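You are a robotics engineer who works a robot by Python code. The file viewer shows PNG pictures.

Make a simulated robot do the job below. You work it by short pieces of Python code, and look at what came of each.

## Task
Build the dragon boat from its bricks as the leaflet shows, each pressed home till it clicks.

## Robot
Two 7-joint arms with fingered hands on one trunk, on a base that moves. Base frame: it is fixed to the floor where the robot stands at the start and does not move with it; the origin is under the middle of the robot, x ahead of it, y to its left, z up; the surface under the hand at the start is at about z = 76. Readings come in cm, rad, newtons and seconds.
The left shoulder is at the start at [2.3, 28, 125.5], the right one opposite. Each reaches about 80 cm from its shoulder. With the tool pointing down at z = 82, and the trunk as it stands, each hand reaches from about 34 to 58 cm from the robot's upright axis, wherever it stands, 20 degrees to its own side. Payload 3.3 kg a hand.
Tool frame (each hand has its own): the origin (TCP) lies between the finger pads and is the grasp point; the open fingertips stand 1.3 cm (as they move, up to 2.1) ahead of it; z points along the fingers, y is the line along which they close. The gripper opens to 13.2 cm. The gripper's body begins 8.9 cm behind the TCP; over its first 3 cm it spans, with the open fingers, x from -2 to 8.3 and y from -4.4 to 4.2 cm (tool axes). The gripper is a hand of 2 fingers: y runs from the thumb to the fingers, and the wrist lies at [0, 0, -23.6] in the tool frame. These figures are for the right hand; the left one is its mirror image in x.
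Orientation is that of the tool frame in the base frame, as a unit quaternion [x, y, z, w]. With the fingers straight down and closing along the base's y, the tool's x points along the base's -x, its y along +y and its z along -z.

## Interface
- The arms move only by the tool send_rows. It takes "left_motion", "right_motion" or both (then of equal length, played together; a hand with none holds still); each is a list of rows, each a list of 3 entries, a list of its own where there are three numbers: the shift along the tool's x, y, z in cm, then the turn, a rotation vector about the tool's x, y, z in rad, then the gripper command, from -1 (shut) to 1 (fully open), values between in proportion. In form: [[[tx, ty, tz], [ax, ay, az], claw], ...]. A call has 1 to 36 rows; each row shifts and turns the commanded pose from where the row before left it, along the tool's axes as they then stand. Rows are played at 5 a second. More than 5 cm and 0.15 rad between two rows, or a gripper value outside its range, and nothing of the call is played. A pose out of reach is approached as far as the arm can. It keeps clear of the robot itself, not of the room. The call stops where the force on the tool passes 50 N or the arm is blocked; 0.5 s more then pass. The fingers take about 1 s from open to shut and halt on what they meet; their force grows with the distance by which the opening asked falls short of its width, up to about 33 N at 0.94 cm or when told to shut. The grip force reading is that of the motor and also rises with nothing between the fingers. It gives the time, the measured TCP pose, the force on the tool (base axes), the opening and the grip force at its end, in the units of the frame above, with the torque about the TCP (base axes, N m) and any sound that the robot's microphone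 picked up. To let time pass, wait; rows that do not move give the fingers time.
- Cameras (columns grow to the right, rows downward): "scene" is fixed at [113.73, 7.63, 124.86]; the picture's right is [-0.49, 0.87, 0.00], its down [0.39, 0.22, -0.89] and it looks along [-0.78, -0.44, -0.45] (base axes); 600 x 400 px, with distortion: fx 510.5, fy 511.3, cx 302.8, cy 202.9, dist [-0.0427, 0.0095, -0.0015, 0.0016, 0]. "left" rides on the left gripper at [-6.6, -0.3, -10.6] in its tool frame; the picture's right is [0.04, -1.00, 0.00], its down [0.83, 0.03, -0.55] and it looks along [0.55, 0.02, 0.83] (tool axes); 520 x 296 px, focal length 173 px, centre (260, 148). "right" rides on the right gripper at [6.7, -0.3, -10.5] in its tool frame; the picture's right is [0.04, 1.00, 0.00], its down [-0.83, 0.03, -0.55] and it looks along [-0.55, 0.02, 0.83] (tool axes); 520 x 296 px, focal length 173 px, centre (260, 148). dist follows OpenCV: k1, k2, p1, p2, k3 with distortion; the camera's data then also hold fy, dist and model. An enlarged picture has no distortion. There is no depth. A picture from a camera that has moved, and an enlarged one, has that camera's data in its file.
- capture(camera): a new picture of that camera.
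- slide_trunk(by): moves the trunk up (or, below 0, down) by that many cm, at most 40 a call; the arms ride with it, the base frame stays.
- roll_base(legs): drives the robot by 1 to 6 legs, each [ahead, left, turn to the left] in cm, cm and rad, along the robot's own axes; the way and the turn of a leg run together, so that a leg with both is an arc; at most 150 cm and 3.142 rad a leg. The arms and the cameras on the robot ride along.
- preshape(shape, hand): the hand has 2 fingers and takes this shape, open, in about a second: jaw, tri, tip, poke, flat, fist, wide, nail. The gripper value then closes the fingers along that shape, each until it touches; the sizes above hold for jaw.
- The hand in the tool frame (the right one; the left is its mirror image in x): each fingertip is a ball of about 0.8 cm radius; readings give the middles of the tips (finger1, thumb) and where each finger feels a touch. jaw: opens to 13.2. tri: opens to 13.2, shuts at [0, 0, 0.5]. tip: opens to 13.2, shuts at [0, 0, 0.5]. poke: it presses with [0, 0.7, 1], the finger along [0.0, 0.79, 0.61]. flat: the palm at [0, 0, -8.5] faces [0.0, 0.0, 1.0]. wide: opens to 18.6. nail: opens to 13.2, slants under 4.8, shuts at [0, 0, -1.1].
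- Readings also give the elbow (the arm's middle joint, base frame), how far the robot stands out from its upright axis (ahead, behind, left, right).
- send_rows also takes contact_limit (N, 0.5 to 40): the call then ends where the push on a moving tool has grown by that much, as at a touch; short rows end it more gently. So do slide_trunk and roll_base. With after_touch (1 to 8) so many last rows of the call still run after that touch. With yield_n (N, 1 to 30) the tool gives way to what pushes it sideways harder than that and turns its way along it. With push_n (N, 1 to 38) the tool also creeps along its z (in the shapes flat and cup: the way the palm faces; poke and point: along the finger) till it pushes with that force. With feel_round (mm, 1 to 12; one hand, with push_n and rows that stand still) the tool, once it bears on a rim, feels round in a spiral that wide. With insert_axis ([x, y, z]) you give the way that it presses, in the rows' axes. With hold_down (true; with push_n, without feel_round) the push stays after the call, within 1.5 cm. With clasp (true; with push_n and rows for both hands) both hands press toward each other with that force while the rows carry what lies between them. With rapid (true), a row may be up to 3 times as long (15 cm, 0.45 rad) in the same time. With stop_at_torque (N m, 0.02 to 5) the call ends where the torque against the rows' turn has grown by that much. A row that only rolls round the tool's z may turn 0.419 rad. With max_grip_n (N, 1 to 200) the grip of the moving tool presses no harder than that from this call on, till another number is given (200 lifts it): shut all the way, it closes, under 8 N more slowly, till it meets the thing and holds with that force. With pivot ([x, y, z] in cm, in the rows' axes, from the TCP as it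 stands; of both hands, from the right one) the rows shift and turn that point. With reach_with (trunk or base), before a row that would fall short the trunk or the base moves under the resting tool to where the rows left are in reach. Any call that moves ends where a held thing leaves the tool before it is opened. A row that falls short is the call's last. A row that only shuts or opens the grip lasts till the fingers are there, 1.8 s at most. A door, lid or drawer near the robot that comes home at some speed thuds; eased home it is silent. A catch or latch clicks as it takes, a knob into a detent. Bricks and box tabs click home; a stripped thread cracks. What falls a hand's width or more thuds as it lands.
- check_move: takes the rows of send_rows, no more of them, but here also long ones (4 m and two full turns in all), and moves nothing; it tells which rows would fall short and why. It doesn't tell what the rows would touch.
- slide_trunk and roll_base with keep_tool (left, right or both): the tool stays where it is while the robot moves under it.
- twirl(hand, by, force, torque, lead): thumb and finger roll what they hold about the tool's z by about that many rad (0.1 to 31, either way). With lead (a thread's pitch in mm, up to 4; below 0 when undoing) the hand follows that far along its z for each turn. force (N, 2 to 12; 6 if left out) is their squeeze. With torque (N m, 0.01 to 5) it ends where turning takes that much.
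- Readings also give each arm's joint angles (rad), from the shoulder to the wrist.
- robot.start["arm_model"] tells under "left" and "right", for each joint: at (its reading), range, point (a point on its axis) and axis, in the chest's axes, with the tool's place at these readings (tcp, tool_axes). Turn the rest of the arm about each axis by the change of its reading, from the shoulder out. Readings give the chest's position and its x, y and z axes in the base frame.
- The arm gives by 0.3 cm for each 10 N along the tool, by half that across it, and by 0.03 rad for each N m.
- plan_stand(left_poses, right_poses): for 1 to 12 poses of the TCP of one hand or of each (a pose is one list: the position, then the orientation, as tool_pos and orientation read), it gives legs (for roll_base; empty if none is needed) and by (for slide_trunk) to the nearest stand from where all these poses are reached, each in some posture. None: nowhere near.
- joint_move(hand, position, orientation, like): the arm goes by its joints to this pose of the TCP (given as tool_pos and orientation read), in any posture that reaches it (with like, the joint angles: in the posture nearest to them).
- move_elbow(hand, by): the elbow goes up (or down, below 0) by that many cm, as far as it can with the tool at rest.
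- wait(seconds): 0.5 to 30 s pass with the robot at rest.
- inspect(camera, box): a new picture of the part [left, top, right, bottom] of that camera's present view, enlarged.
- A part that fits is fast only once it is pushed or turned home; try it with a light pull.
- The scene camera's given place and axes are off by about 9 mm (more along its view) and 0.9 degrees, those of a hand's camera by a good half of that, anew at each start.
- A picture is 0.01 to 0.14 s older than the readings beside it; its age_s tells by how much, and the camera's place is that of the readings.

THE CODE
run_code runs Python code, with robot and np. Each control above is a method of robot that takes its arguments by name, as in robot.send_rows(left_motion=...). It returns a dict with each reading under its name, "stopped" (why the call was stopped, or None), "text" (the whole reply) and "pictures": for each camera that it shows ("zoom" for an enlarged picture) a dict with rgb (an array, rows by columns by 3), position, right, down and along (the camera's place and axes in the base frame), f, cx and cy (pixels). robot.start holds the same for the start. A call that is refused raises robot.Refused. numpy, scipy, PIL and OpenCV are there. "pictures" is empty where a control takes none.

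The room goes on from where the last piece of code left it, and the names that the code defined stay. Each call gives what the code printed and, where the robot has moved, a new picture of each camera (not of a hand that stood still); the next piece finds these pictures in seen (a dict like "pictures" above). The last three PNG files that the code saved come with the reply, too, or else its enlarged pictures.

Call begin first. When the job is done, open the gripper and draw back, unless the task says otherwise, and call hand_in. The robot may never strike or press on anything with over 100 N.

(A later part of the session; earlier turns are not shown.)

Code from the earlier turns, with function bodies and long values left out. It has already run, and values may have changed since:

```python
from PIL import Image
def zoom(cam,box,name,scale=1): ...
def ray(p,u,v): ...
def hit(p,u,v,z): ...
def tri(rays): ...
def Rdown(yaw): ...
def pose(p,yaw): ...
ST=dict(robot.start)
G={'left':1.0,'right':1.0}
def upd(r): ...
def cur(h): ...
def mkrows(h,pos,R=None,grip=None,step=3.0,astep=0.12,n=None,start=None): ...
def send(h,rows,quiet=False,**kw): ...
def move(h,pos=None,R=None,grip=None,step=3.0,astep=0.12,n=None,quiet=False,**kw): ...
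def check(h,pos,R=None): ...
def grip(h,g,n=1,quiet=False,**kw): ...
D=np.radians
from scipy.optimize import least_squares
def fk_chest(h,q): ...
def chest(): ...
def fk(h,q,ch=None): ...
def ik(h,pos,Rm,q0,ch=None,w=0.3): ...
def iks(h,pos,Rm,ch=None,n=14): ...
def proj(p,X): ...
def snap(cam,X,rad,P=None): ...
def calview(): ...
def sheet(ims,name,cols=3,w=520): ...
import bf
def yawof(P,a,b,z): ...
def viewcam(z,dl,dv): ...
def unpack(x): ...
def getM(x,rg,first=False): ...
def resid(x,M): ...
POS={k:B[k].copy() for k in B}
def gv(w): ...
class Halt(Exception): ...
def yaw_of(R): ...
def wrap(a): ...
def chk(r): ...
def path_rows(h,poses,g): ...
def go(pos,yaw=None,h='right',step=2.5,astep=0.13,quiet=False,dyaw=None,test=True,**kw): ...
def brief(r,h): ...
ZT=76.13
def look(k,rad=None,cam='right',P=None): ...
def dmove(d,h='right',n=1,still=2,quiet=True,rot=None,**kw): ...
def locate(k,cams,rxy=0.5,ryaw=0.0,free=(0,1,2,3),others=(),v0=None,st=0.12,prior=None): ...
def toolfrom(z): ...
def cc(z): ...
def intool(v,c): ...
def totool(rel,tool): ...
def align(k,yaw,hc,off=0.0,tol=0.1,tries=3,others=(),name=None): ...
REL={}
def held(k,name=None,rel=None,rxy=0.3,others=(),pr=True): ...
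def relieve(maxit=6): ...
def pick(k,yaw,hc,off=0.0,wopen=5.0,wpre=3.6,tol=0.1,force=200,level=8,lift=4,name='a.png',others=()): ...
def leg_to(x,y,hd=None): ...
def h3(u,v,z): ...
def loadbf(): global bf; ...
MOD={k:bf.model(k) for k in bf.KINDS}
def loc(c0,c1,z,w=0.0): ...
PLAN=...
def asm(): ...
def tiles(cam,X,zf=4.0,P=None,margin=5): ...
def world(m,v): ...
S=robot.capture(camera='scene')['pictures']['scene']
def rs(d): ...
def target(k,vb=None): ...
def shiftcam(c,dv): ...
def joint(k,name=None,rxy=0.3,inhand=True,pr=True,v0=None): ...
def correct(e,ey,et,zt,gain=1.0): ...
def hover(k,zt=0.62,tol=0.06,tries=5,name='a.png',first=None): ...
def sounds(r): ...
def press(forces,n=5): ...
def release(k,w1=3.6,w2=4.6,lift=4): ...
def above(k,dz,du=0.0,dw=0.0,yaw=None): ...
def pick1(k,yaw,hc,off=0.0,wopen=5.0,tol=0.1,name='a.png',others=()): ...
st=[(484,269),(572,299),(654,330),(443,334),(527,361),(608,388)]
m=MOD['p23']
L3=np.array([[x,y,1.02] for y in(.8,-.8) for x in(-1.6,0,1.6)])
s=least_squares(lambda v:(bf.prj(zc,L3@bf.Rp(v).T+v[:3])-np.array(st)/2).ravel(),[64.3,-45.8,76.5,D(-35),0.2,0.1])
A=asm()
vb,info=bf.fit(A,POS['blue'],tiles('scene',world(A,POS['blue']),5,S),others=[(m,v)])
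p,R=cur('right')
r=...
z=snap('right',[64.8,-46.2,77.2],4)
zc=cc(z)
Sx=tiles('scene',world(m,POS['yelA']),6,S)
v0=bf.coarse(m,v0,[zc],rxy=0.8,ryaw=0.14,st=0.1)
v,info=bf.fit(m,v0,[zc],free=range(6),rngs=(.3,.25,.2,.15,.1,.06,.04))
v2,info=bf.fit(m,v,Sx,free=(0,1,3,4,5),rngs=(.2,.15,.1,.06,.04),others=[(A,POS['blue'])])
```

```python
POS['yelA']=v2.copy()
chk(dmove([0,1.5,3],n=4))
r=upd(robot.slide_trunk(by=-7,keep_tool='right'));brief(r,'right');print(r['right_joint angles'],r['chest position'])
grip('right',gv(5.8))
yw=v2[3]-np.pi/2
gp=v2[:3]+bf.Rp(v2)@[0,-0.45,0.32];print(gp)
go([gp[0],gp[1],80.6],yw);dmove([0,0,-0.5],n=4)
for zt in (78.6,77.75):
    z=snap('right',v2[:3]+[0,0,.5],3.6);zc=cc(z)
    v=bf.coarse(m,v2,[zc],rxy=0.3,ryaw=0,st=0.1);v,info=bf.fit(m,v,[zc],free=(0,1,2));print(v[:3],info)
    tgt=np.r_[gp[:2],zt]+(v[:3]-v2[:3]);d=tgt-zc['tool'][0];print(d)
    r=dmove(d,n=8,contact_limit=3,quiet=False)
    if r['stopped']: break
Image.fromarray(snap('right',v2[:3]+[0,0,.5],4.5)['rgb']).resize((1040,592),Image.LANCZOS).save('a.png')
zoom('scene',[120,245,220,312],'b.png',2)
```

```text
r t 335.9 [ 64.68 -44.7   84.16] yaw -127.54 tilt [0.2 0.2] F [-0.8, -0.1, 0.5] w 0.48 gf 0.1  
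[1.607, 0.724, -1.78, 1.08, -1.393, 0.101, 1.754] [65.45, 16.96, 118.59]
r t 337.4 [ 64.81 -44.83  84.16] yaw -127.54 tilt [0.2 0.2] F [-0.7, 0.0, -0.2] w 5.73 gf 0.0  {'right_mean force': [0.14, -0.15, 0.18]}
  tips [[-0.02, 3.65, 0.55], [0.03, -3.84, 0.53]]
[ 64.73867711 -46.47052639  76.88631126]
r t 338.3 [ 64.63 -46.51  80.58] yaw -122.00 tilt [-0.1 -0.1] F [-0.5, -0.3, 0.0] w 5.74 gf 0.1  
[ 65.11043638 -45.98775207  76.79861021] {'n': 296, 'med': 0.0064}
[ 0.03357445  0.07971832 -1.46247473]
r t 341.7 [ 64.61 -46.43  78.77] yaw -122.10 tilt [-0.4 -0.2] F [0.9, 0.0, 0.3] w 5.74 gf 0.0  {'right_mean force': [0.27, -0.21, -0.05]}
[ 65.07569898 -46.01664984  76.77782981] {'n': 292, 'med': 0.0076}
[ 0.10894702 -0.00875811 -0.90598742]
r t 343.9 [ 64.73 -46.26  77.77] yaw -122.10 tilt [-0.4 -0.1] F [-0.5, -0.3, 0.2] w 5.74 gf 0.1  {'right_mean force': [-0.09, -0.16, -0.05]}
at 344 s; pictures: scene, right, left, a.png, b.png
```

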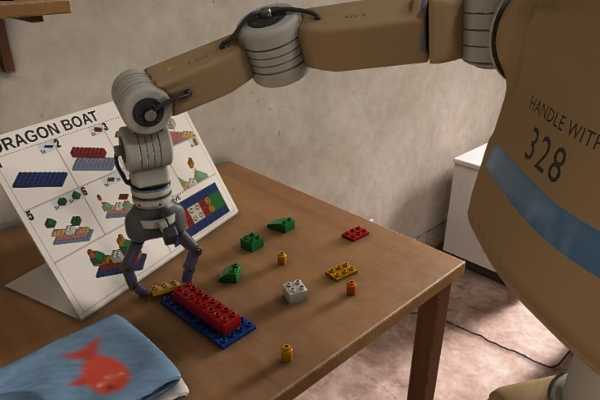

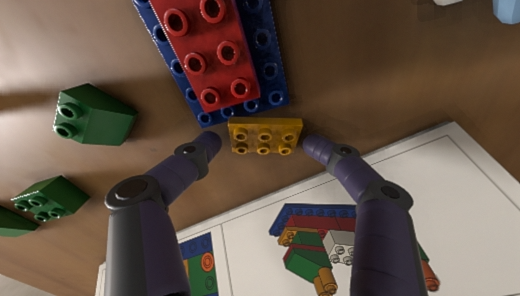

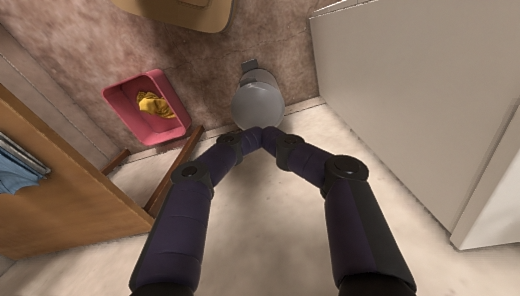

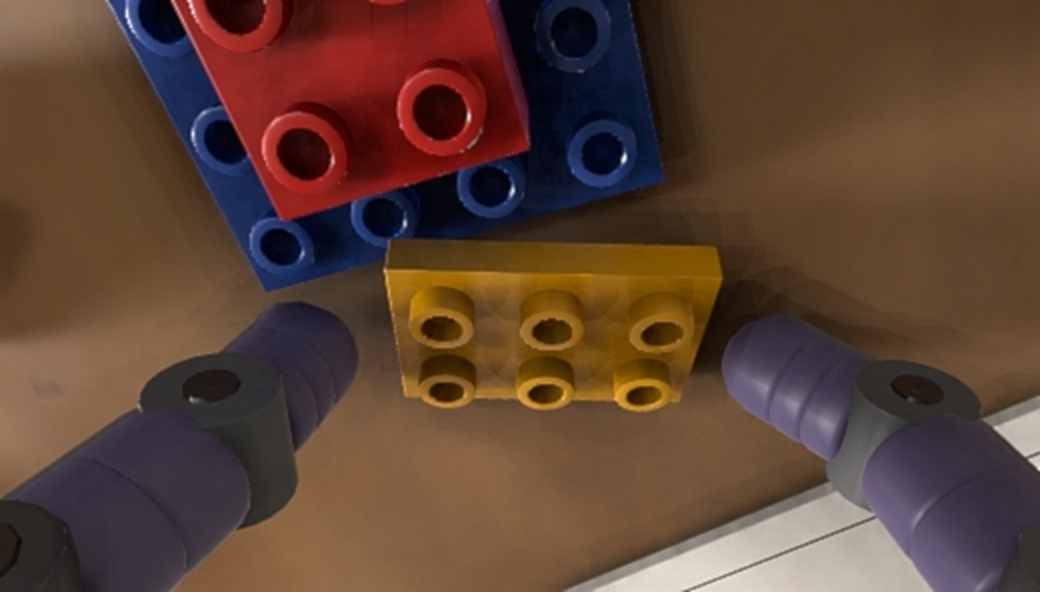

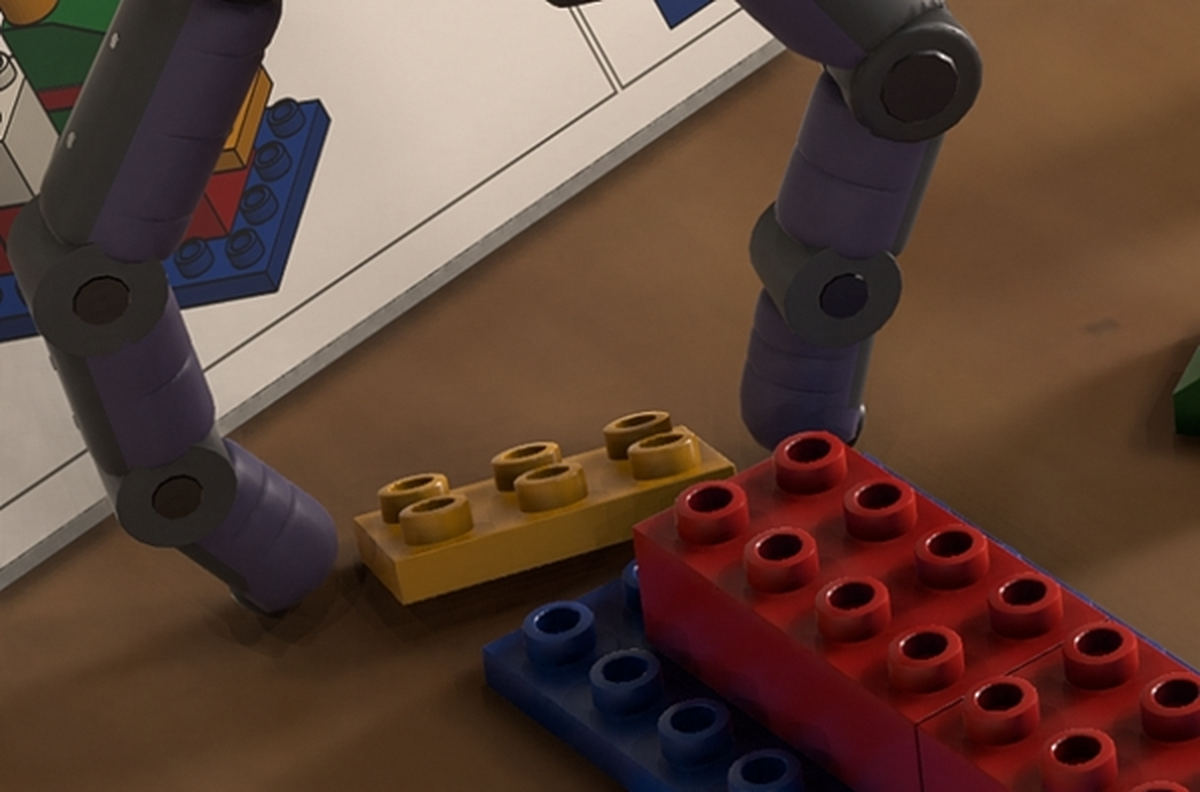

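```python
dmove([0,0,-0.2],n=3,contact_limit=2,quiet=False)
grip('right',gv(5.1))
r=grip('right',-1,max_grip_n=4);r=grip('right',-1,2)
REL['yelA']=intool(v2,dict(tool=cur('right')));held('yelA')
r=dmove([-0.5,-0.7,0.35],n=6,quiet=False)
held('yelA','a.png')
zoom('scene',[120,245,220,312],'b.png',2)
```

```text
r t 345.1 [ 64.76 -46.51  77.57] yaw -122.10 tilt [-0.2 -0.1] F [0.3, 1.0, -0.2] w 5.74 gf 0.0  {'right_mean force': [-0.14, 0.26, -0.31]}
r t 346.0 [ 64.76 -46.52  77.58] yaw -122.10 tilt [-0.4 -0.2] F [0.2, -0.1, 0.0] w 5.21 gf 0.0  {'right_mean force': [-0.11, 0.22, -0.13]}
  tips [[0.04, 3.5, 0.45], [0.04, -3.54, 0.47]]
r t 346.9 [ 64.76 -46.51  77.61] yaw -122.10 tilt [-0.4 -0.2] F [0.4, -0.7, 0.7] w 4.29 gf 3.8  {'right_mean force': [-0.43, -0.04, 0.14], 'right_touch': [[0.1, 2.51, 0.67], [0.03, -2.24, 0.58]]}
  tips [[-0.05, 3.13, 0.48], [0.03, -2.89, 0.49]]
r t 347.4 [ 64.74 -46.47  77.67] yaw -122.10 tilt [-0.4 -0.2] F [-0.2, 0.2, 1.4] w 4.35 gf 4.6  {'right_mean force': [-0.39, -0.19, 1.55], 'right_touch': [[0.14, 2.48, 0.79], [-0.02, -2.27, 0.45]]}
  tips [[-0.02, 3.02, 0.44], [0.03, -2.89, 0.49]]
yelA held [ 65.22 -46.04  76.71] [-31.5  14.3  -4.2] in tool [0.61 0.05 0.91] [90.5 -4.2 14.5] {'n': 287, 'med': 0.0065}
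r t 349.2 [ 64.33 -47.18  77.98] yaw -122.10 tilt [-0.4 -0.2] F [0.1, 0.5, 0.4] w 4.17 gf 4.1  {'right_mean force': [0.65, 0.67, 0.4], 'right_touch': [[-0.12, 2.37, 0.79], [-0.05, -1.99, 0.5]]}
yelA held [ 64.82 -46.64  76.81] [-31.   15.8  -0.8] in tool [0.65 0.16 1.15] [90.9 -8.1 13.9] {'n': 278, 'med': 0.0059}
at 349 s; pictures: scene, right, a.png, b.png
```

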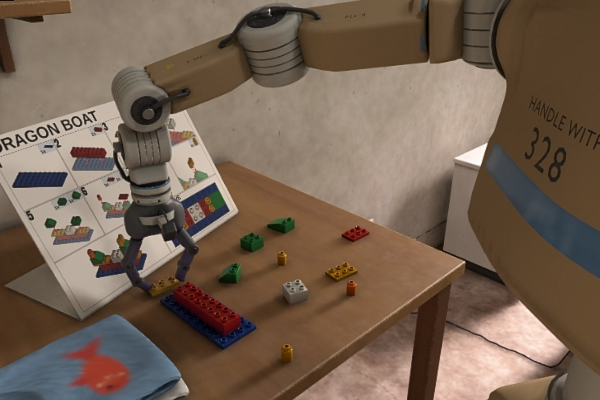

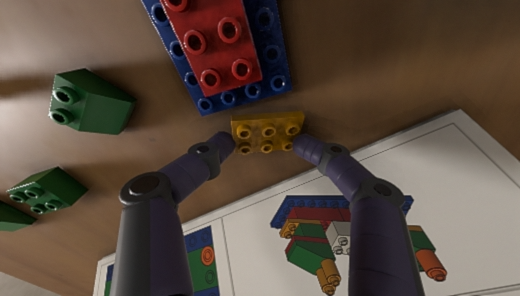

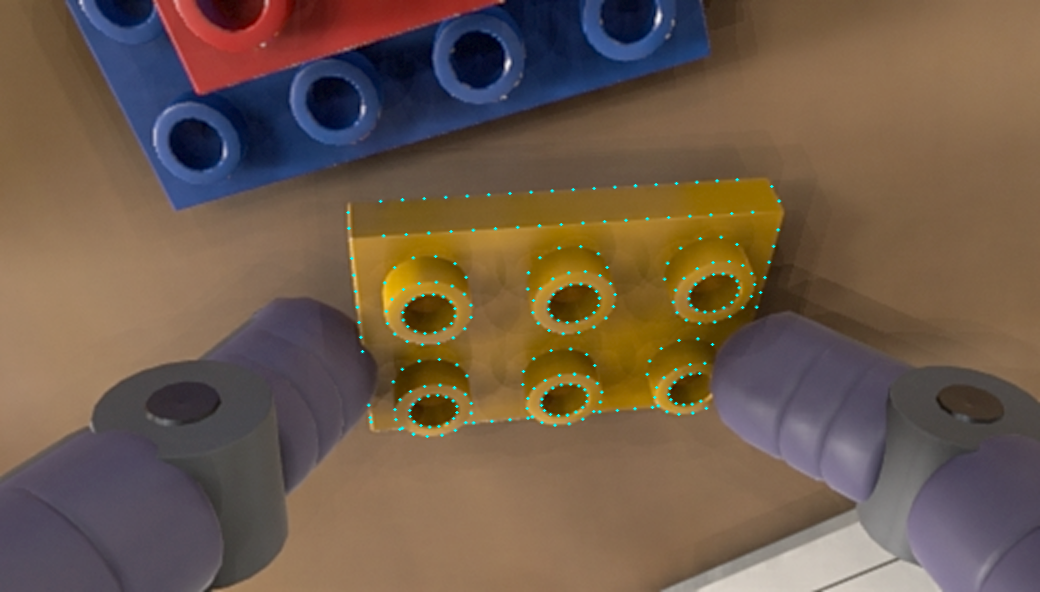

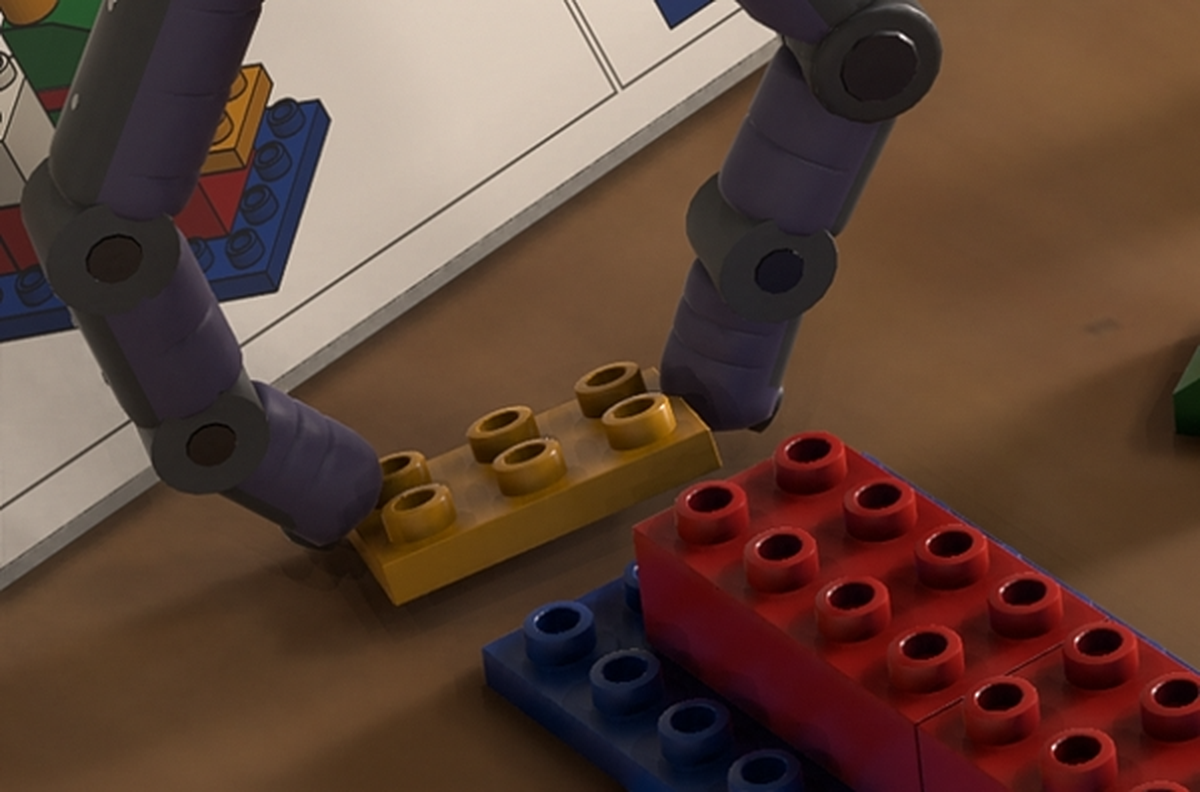

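```python
r=go([59,-47.3,77.95],D(-105),step=1.0,astep=0.08)
r=go([51.3,-46.6,77.95],D(-75),step=1.0,astep=0.08)
r=go([51.3,-46.4,77.9],D(-15),step=1.0,astep=0.1)
dmove([0,0,-0.4],n=5,contact_limit=2,quiet=False,still=0)
grip('right',gv(5.2),max_grip_n=200);grip('right',gv(5.8))
dmove([0,0.5,4],n=5)
p,R=cur('right')
POS['yelA']=np.array([50.7,-46.3,ZT,D(76),0,0])
c=look('yelA',4.2);POS['yelA']=locate('yelA',[c],rxy=1.0,ryaw=0.21,st=0.2)
Image.fromarray(bf.overlay(c,[(m,POS['yelA'])])).save('a.png')
```

```text
r t 350.8 [ 59.06 -47.13  77.92] yaw -104.79 tilt [0.4 0. ] F [0.6, 0.0, 1.6] w 3.31 gf 3.5  {'right_touch': [[-0.26, 2.45, 1.34], [-0.02, -1.99, 0.93]]}
r t 352.8 [ 51.23 -46.53  78.03] yaw -75.05 tilt [-0.1  0.2] F [1.3, -0.2, 3.8] w 3.05 gf 4.0  {'right_touch': [[-0.12, 2.34, 1.42], [0.02, -2.11, 1.05]]}
r t 355.3 [ 51.25 -46.52  78.06] yaw -15.17 tilt [-0.6 -0. ] F [-0.6, -0.6, 7.6] w 2.77 gf 4.2  {'right_touch': [[0.34, 1.93, 1.18], [-0.23, -1.87, 1.07]]}
r t 356.4 [ 51.16 -46.73  77.97] yaw -14.93 tilt [-0.5 -0.2] F [0.0, 0.7, 2.5] w 2.66 gf 3.9 STOP stopped in row 3 (right hand): the force on the tool changed by as much as was asked; the commanded pose now lies on the row's line, as far along as the tool got {'right_touch': [[0.17, 1.77, 1.15], [-0.22, -1.91, 1.19]], 'stopped in row 3 (right hand)': "the force on the tool changed by as much as was asked; the commanded pose now lies on the row's line, as far along as the tool got"}
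r t 357.4 [ 51.26 -46.49  77.88] yaw -14.95 tilt [-0.3 -0.2] F [0.6, -0.6, 0.0] w 5.16 gf 0.0  {'right_mean force': [0.28, 0.24, 1.28]}
  tips [[0.04, 3.34, 0.5], [-0.03, -3.49, 0.45]]
r t 357.9 [ 51.27 -46.49  77.89] yaw -14.95 tilt [-0.3 -0.2] F [-0.9, -0.8, 1.0] w 5.7 gf 0.1  {'right_mean force': [-0.08, 0.02, 0.12]}
  tips [[0.08, 3.63, 0.52], [-0.01, -3.7, 0.52]]
yelA [ 51.19 -46.65  76.24] [74.7  0.   0. ] {'n': 305, 'med': 0.0087}
at 359 s; pictures: scene, right, a.png
```

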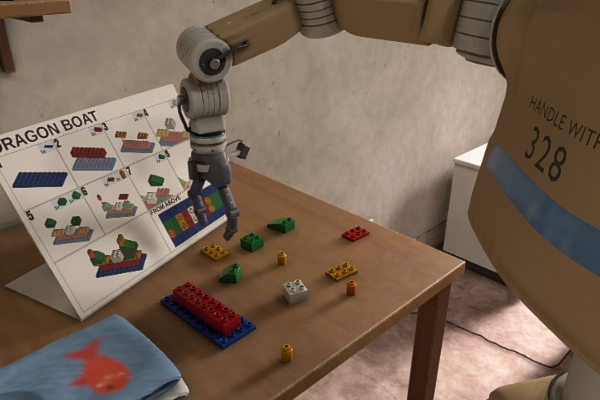

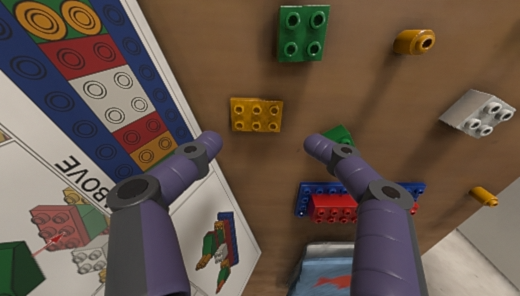

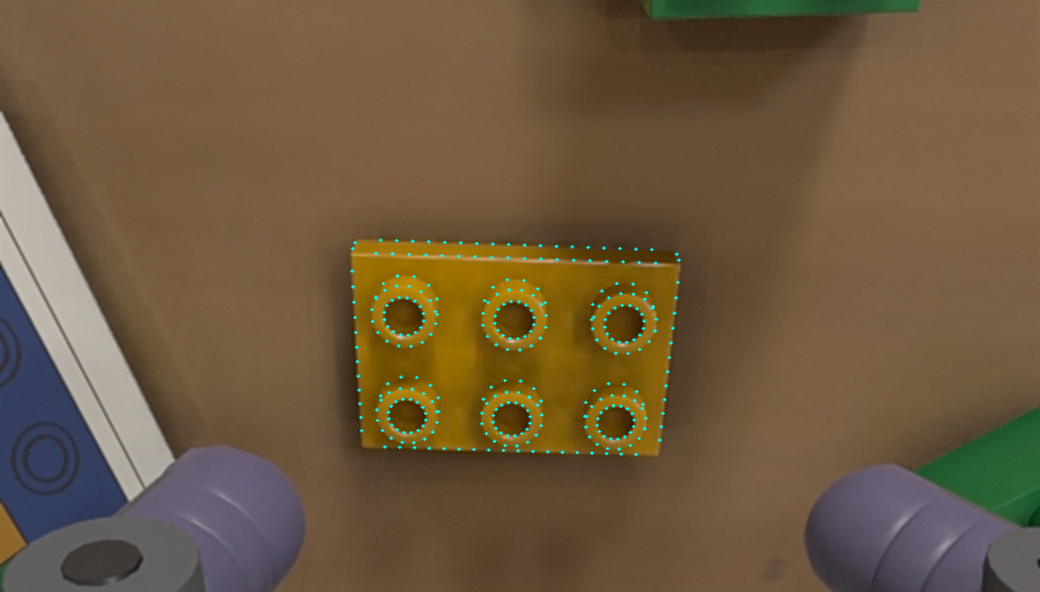

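```python
POS['yelA'][3]=wrap(POS['yelA'][3]-np.pi);POS['yelA'][2]=ZT
go([56,-38,85],D(-60),quiet=True);go([62,-33,86],D(-150))
r=upd(robot.preshape(shape='nail',hand='right'));print(r['right_width'],r['right_fingertips'],r['right_shape'])
ims=[]
for w in (4.6,3.2,2.0):
    r=grip('right',gv(w));r=grip('right',gv(w),2)
    z=snap('scene',cur('right')[0],4.5,S);ims.append(z['rgb'])
Image.fromarray(np.vstack(ims)).resize((900,1782),Image.LANCZOS).save('a.png')
```

```text
r t 364.4 [ 62.19 -33.32  86.11] yaw -150.34 tilt [-0.   0.1] F [0.5, 0.1, 0.1] w 5.73 gf 0.0  
12.87 [[0.02, 7.4, 0.58], [-0.04, -7.42, 0.55]] nail
r t 367.6 [ 62.17 -33.34  86.11] yaw -149.98 tilt [0. 0.] F [0.1, 0.9, -0.3] w 4.49 gf 0.1  {'right_mean force': [-0.16, 0.02, 0.15]}
  tips [[0.05, 2.74, -1.08], [0.0, -3.12, -0.92]]
r t 368.2 [ 62.17 -33.34  86.11] yaw -149.98 tilt [0. 0.] F [-0.1, -1.1, -0.7] w 4.31 gf 0.0  {'right_mean force': [-0.24, -0.16, -0.1]}
  tips [[-0.01, 3.03, -1.1], [0.03, -3.14, -1.03]]
r t 369.3 [ 62.17 -33.34  86.11] yaw -149.98 tilt [0. 0.] F [-0.4, 0.3, 0.5] w 2.84 gf 0.1  {'right_mean force': [-0.15, -0.06, 0.15]}
  tips [[0.01, 2.03, -1.16], [0.02, -2.17, -1.16]]
r t 369.8 [ 62.17 -33.34  86.11] yaw -149.98 tilt [0. 0.] F [-0.2, 0.3, 0.2] w 3.11 gf 0.0  {'right_mean force': [-0.14, 0.02, 0.17]}
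  tips [[-0.06, 2.37, -1.12], [-0.05, -2.49, -1.12]]
r t 370.6 [ 62.17 -33.34  86.11] yaw -149.98 tilt [0. 0.] F [0.7, 0.2, 0.0] w 1.9 gf 0.1  {'right_mean force': [0.15, 0.15, 0.05]}
  tips [[-0.02, 1.34, -1.2], [-0.02, -1.84, -1.24]]
r t 371.1 [ 62.17 -33.34  86.11] yaw -149.98 tilt [0. 0.] F [0.1, -0.3, -0.4] w 1.98 gf 0.1  {'right_mean force': [0.02, 0.36, -0.36]}
  tips [[0.02, 1.87, -1.02], [0.01, -1.78, -1.1]]
at 371 s; pictures: scene, right, a.png
```

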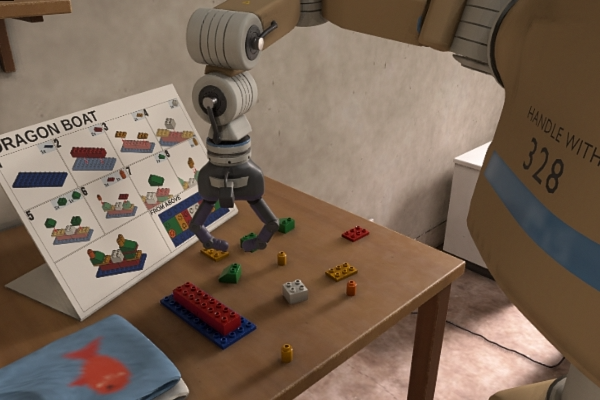

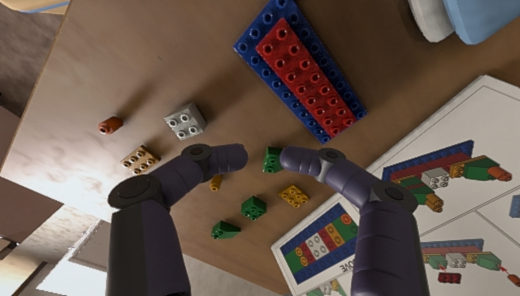

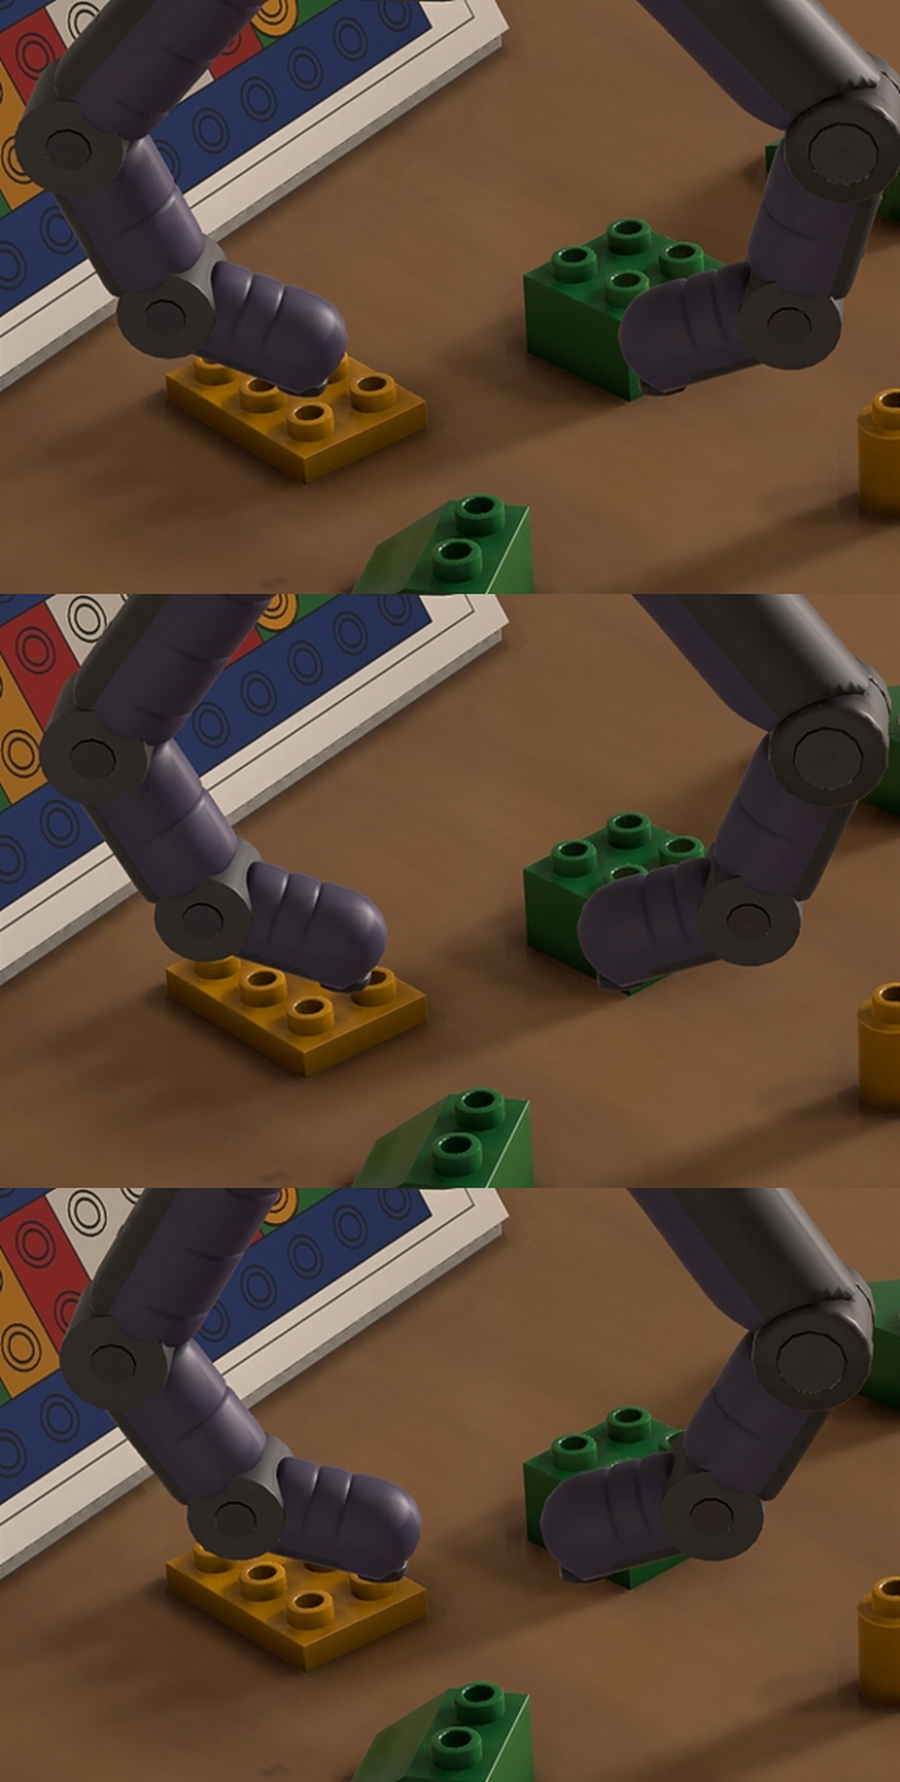

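```python
PLAN['yelA'],PLAN['yelB']=PLAN['yelB'],PLAN['yelA'];print(PLAN['yelA'])
def pickn1(k,off,name='a.png',wopen=4.3,others=()):
    """nail shape: nails' lowest point is about 0.15 behind the TCP"""
    POS[k][2]=ZT;POS[k][4:]=0;yaw=POS[k][3]
    grip('right',gv(wopen),quiet=True,max_grip_n=200);grip('right',gv(wopen),2,quiet=True)
    tgt=POS[k][:3]+bf.Rp(POS[k])@[off,0,0]
    go(tgt+[0,0,4.0],yaw,quiet=True);dmove([0,0,-0.4],n=4)
    v,c=align(k,yaw,2.0,off=off,tol=0.25,tries=1,others=others)
    yaw+=wrap(v[3]-POS[k][3]);POS[k][3]=v[3];POS[k][:2]=v[:2]
    v,c=align(k,yaw,-0.2,off=off,tol=0.1,tries=4,others=others,name=name)
    REL[k]=intool(v,c);return v,c
go([53,-44,84],D(-110),quiet=True)
v,c=pickn1('yelA',0.8)
zoom('scene',[175,215,265,275],'b.png',2)
```

```text
[-5.6   0.    2.56]
yelA [ 51.23 -46.64  76.2 ] [-105.3    0.     0. ] {'n': 301, 'med': 0.0049}
   err [-0.04  0.03 -1.3 ] [-0.   0.3 -0.1]
yelA [ 51.24 -46.73  76.23] [-105.3    0.     0. ] {'n': 301, 'med': 0.0059}
   err [-0.11 -0.09 -0.05] [ 0.1 -0.4 -0.1]
yelA [ 51.24 -46.73  76.24] [-105.2    0.     0. ] {'n': 300, 'med': 0.0054}
   err [-0.11 -0.09 -2.25] [ 0.1 -0.4 -0.1]
yelA [ 51.27 -46.7   76.17] [-105.3    0.     0. ] {'n': 301, 'med': 0.0058}
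   err [-0.02  0.16  0.18] [-0.1  0.1  0. ]
yelA [ 51.19 -46.71  76.21] [-105.3    0.     0. ] {'n': 299, 'med': 0.0055}
   err [ 0.04 -0.09 -0.05] [-0.1  0.2 -0.1]
at 380 s; pictures: scene, right, a.png, b.png
```

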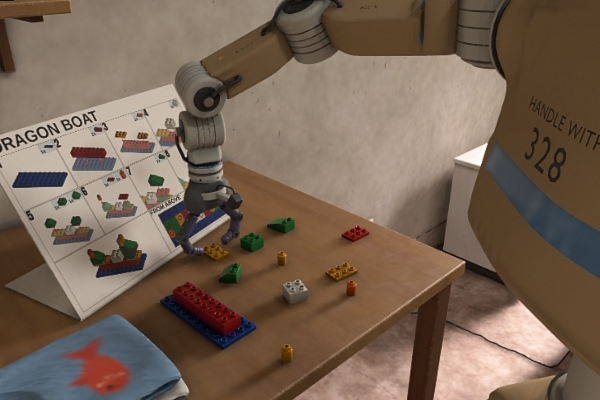

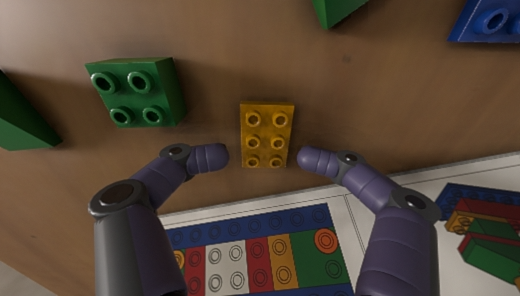

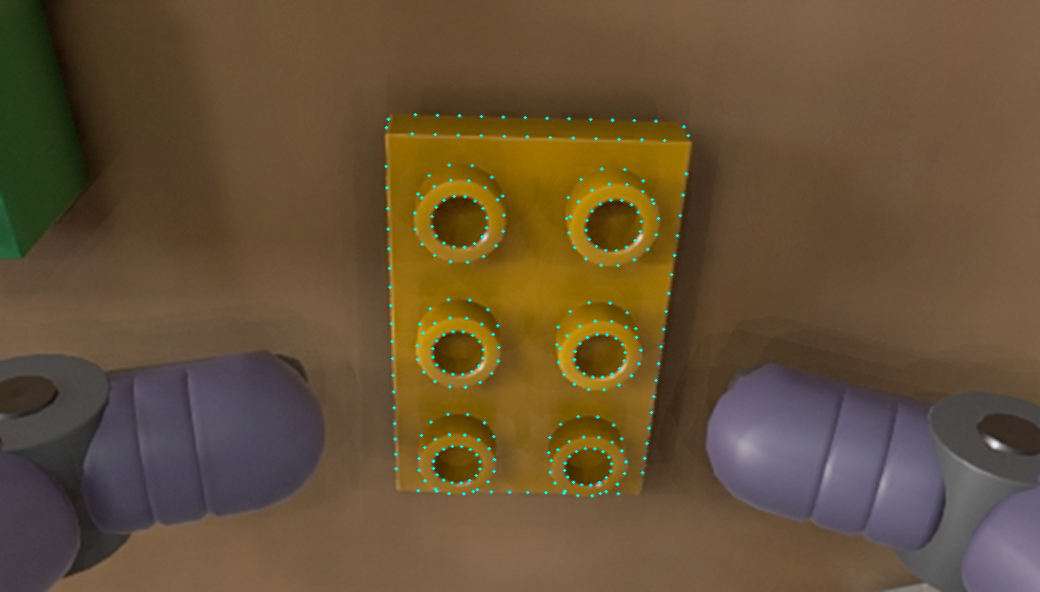

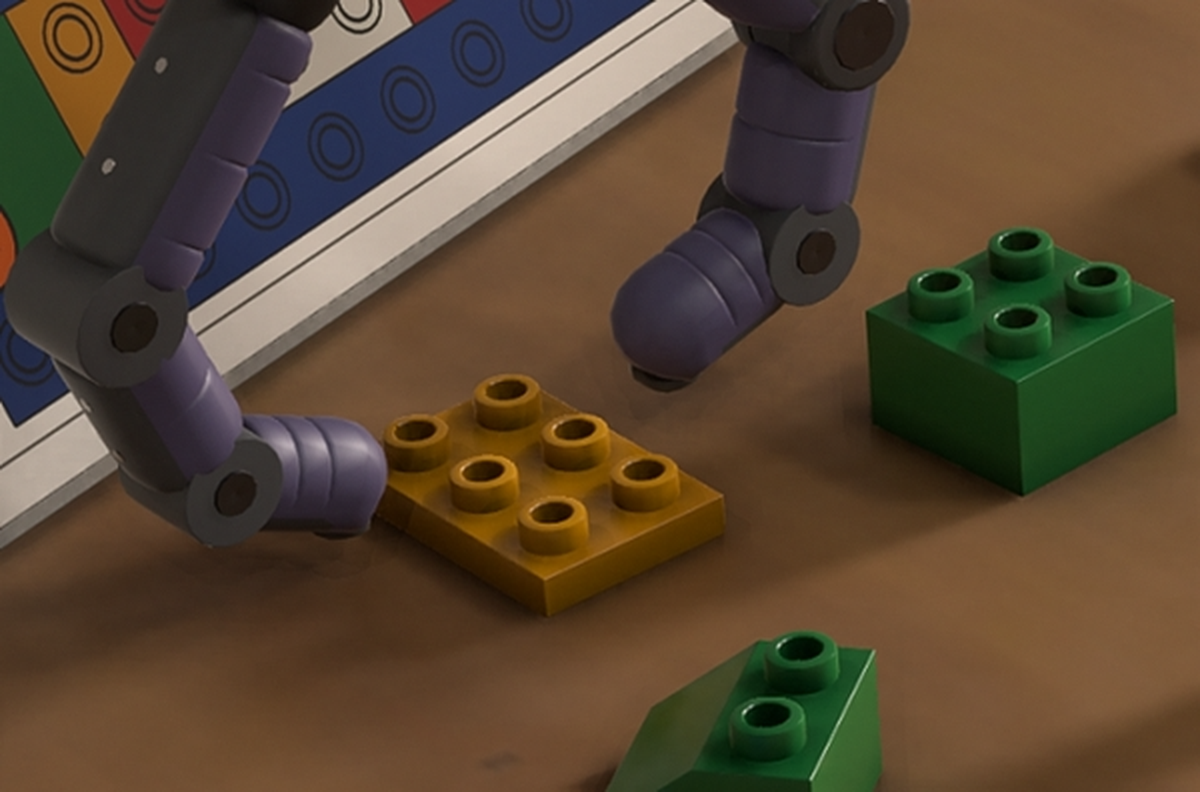

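```python
def pickn2(k,force=5,name='a.png'):
    r=dmove([0,0,-1.0],n=10,still=0,contact_limit=2.5,quiet=True);print(r['stopped'],r['right_tool_pos'])
    r=send('right',[[[0,0,0],[0,0,0],G['right']]]*4,push_n=3)
    r=send('right',[[[0,0,0],[0,0,0],-1]]*5,push_n=3,max_grip_n=force);print(r['right_fingertips'])
    REL[k]=intool(POS[k],dict(tool=cur('right')));held(k)
    r=dmove([0,0,0.8],n=2,quiet=False);print(r['right_fingertips'])
    return held(k,name)
v,c=pickn2('yelA')
z=snap('scene',cur('right')[0],3.5,S);Image.fromarray(z['rgb']).resize((1200,792),Image.LANCZOS).save('b.png')
```

```text
stopped in row 10 (right hand): the force on the tool changed by as much as was asked; the commanded pose now lies on the row's line, as far along as the tool got [50.85, -47.37, 75.65]
r t 384.0 [ 50.88 -47.32  75.65] yaw -105.27 tilt [ 0.1 -0.2] F [-0.8, -0.2, 3.8] w 4.22 gf 0.0  {'right_mean force': [0.36, 0.35, 2.32], 'right_touch': [[-0.12, 2.54, -0.39], [-0.01, -3.0, -0.29]]}
r t 385.4 [ 50.81 -47.32  75.62] yaw -105.27 tilt [ 0.2 -0. ] F [-1.1, 0.4, 2.6] w 2.83 gf 5.1  {'right_mean force': [0.28, 0.03, 2.5], 'right_touch': [[-0.01, 1.57, -0.89], [-0.01, -1.84, -0.87]]}
[[-0.04, 2.02, -1.15], [-0.05, -2.28, -1.2]]
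yelA held [ 50.9  -46.58  76.26] [-1.059e+02 -1.000e-01 -1.000e-01] in tool [ 0.78 -0.14 -0.55] [-0.6  0.1 -0.1] {'n': 286, 'med': 0.005}
r t 386.3 [ 50.86 -47.35  76.29] yaw -105.27 tilt [ 0.1 -0.1] F [0.4, 0.0, 0.5] w 2.43 gf 4.8  {'right_mean force': [0.11, -0.01, -0.06], 'right_touch': [[-0.04, 1.43, -0.45], [0.02, -1.62, -0.4]]}
[[0.04, 2.03, -1.05], [0.01, -2.25, -1.05]]
yelA held [ 51.08 -46.47  76.36] [-1.054e+02  1.000e-01  1.000e+00] in tool [ 0.76 -0.09 -0.06] [-0.2 -1.  -0.3] {'n': 284, 'med': 0.0056}
at 386 s; pictures: scene, right, a.png, b.png
```

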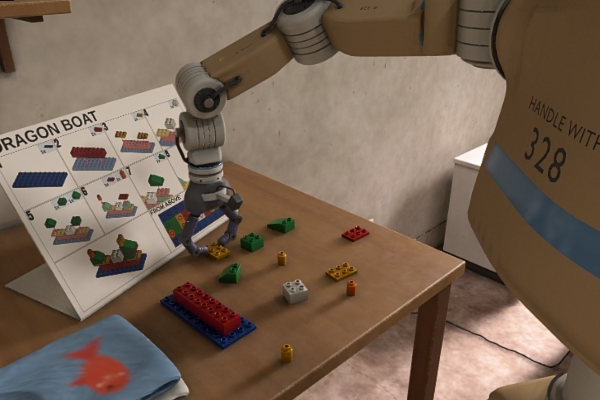

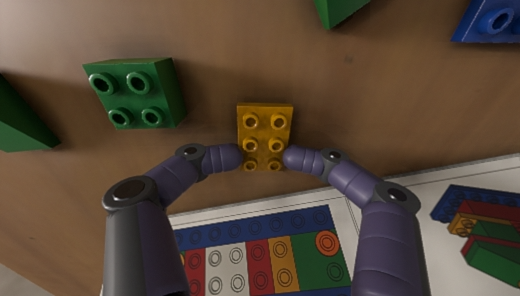

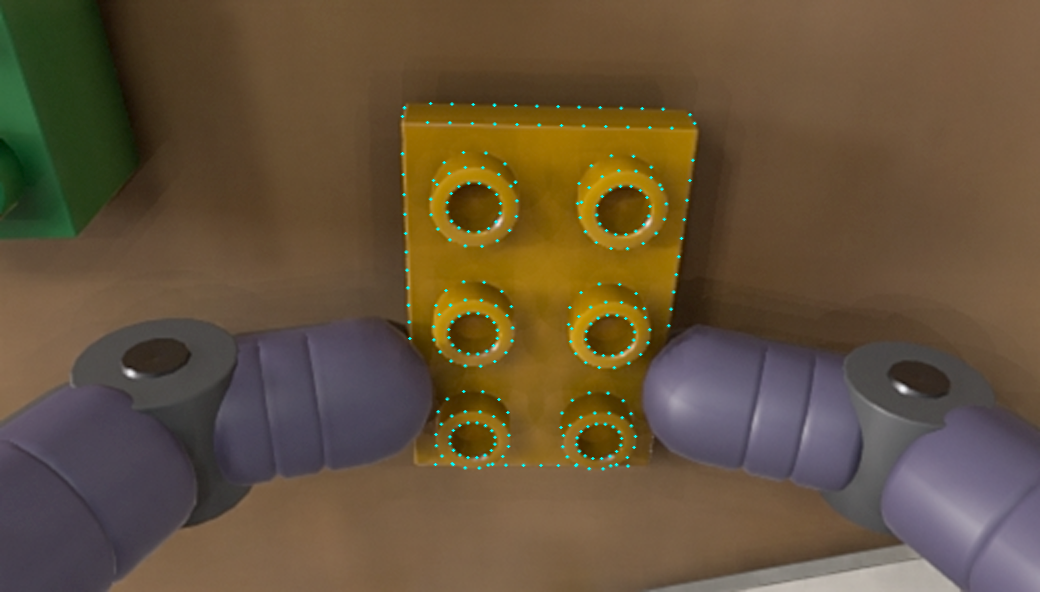

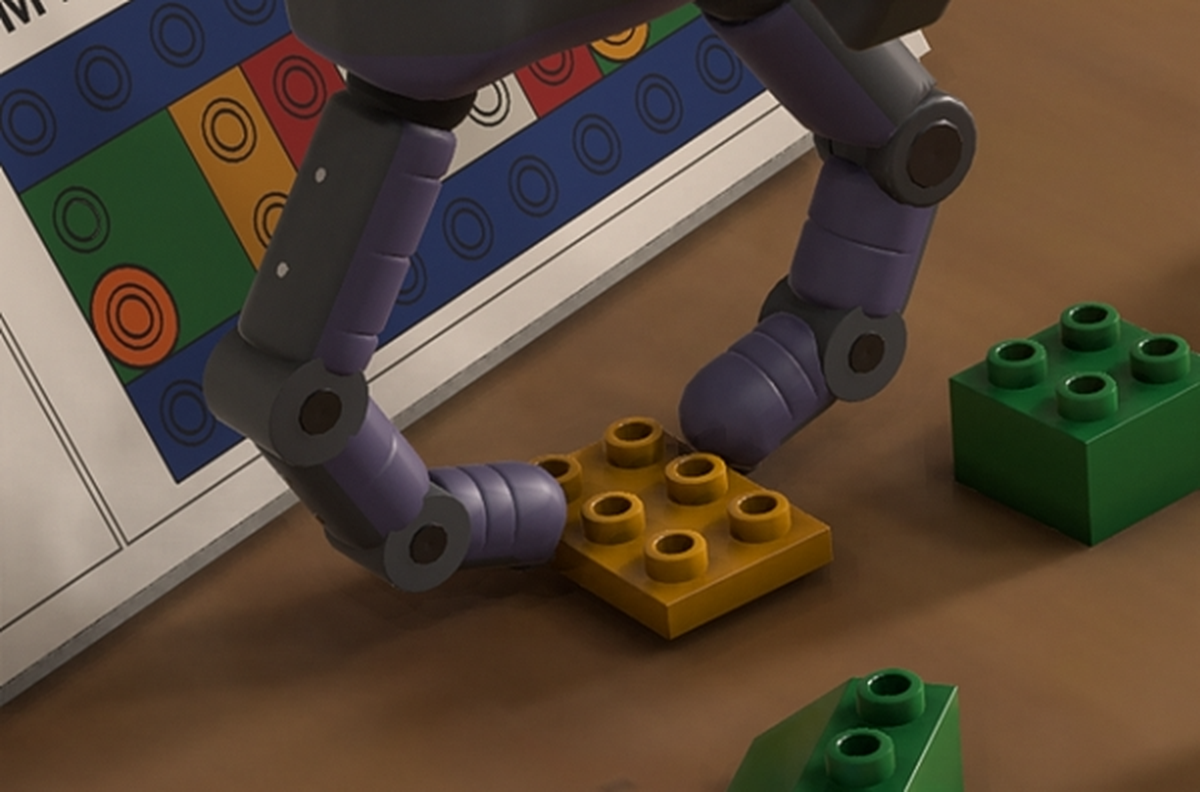

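```python
dmove([0,0,0.5],n=2)
held('yelA')
for j in range(3):
    rows=[]
    for d in ([0.5,0,0],[-0.5,0,0],[0,0.5,0],[0,-0.5,0]): rows+= [[[x/4 for x in d],[0,0,0],-1]]*4
    r=send('right',rows);held('yelA')
print(r['right_fingertips'])
```

```text
yelA held [ 51.02 -46.62  76.84] [-105.4    0.2    1.1] in tool [ 0.77 -0.09 -0.06] [-0.2 -1.2 -0.2] {'n': 283, 'med': 0.0054}
r t 390.6 [ 50.97 -47.15  76.91] yaw -105.27 tilt [ 0.1 -0.1] F [0.5, -0.5, -0.1] w 2.45 gf 4.9  {'right_touch': [[0.01, 1.52, -0.41], [0.01, -1.67, -0.33]]}
yelA held [ 51.05 -46.54  77.  ] [-1.054e+02 -1.000e-01  3.000e-01] in tool [ 0.77 -0.1  -0.06] [-0.2 -0.4 -0.3] {'n': 283, 'med': 0.0051}
r t 394.1 [ 50.91 -47.37  76.85] yaw -105.27 tilt [ 0.1 -0.2] F [0.5, 0.5, -1.4] w 2.45 gf 5.0  {'right_touch': [[-0.04, 1.5, -0.43], [-0.04, -1.72, -0.38]]}
yelA held [ 51.11 -46.65  76.88] [-105.4   -0.     0.2] in tool [ 0.77 -0.1  -0.06] [-0.2 -0.4 -0.3] {'n': 283, 'med': 0.0053}
r t 397.7 [ 50.89 -47.36  76.91] yaw -105.27 tilt [ 0.1 -0.2] F [0.4, 0.2, -0.8] w 2.45 gf 4.3  {'right_touch': [[0.03, 1.53, -0.39], [0.03, -1.69, -0.44]]}
yelA held [ 51.14 -46.58  76.95] [-1.054e+02 -1.000e-01  4.000e-01] in tool [ 0.77 -0.1  -0.06] [-0.2 -0.4 -0.3] {'n': 283, 'med': 0.0051}
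[[0.03, 2.02, -1.14], [0.01, -2.25, -1.05]]
at 398 s; pictures: scene, right, 794_zoom.png, 797_zoom.png, 800_zoom.png
```

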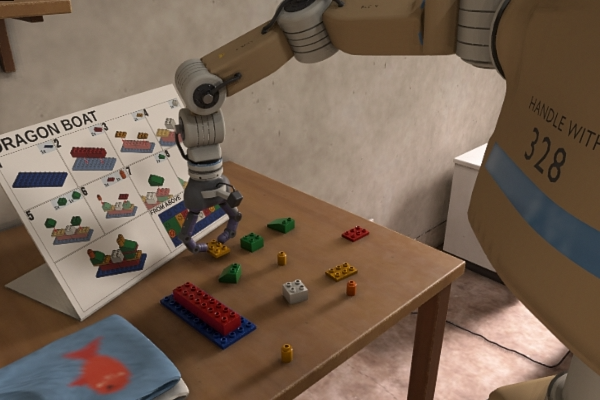

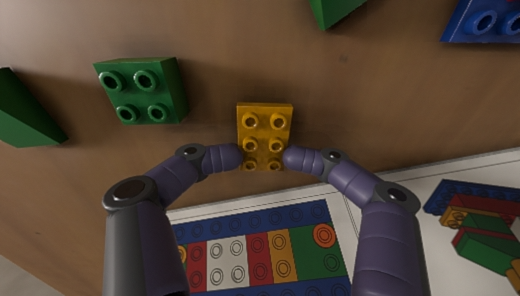

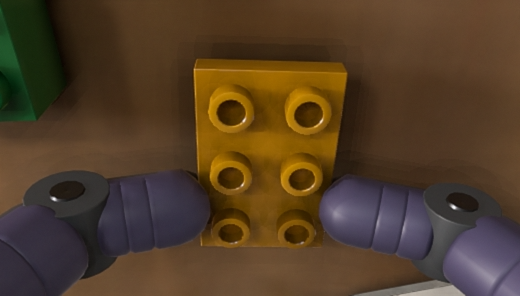

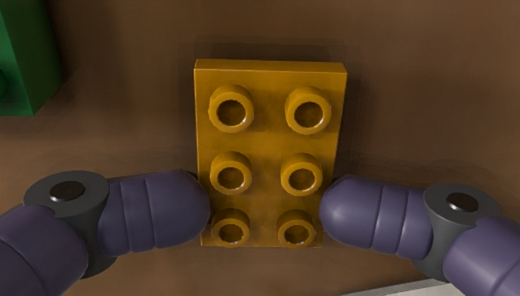

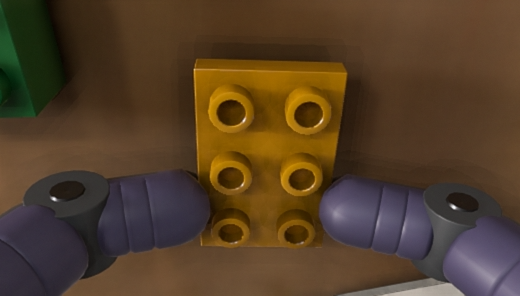

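```python
chk(dmove([0,0.5,4.5],n=6));held('yelA')
yb=POS['blue'][3]
go([58,-38,82],yb,step=1.5);go(above('yelA',2.0),yb,step=1.5);dmove([0,0,-0.5],n=4)
e,ey,et=joint('yelA','a.png')
if np.abs(et).max()<D(3): e,ey,et=hover('yelA',tries=4,first=(e,ey,et))
```

```text
yelA held [ 51.05 -46.11  81.48] [-105.4   -0.2    0.4] in tool [ 0.76 -0.1  -0.04] [-0.2 -0.4 -0.4] {'n': 284, 'med': 0.0056}
r t 401.7 [ 58.22 -37.98  81.81] yaw -104.29 tilt [-0.1 -0.1] F [0.3, -0.1, -0.3] w 2.44 gf 4.8  {'right_touch': [[-0.05, 1.44, -0.42], [0.01, -1.7, -0.39]]}
r t 403.9 [ 67.52 -31.8   80.73] yaw -103.90 tilt [0.  0.2] F [0.2, -0.8, 0.4] w 2.44 gf 4.7  {'right_touch': [[0.03, 1.5, -0.37], [0.0, -1.73, -0.3]]}
yelA err u,w,z [-0.05 -0.16  1.57] yaw 0.1 tilt u,w [-0.1 -0.6] | hand only [-0.05 -0.16  1.59] | plate [ 66.35 -36.48] -103.9 | rel [ 0.77 -0.09 -0.07] {'Ha': (832, 0.009), 'Hh': (381, 0.006), 'Sa': (3395, 0.01), 'Sh': (1065, 0.009)}
yelA err u,w,z [ 0.05 -0.04  0.65] yaw 0.2 tilt u,w [ 0.2 -0.2] | hand only [ 0.05 -0.04  0.66] | plate [ 66.35 -36.48] -103.9 | rel [ 0.77 -0.09 -0.07] {'Ha': (862, 0.009), 'Hh': (360, 0.006), 'Sa': (3646, 0.01), 'Sh': (1053, 0.009)}
at 407 s; pictures: scene, right, a.png
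```

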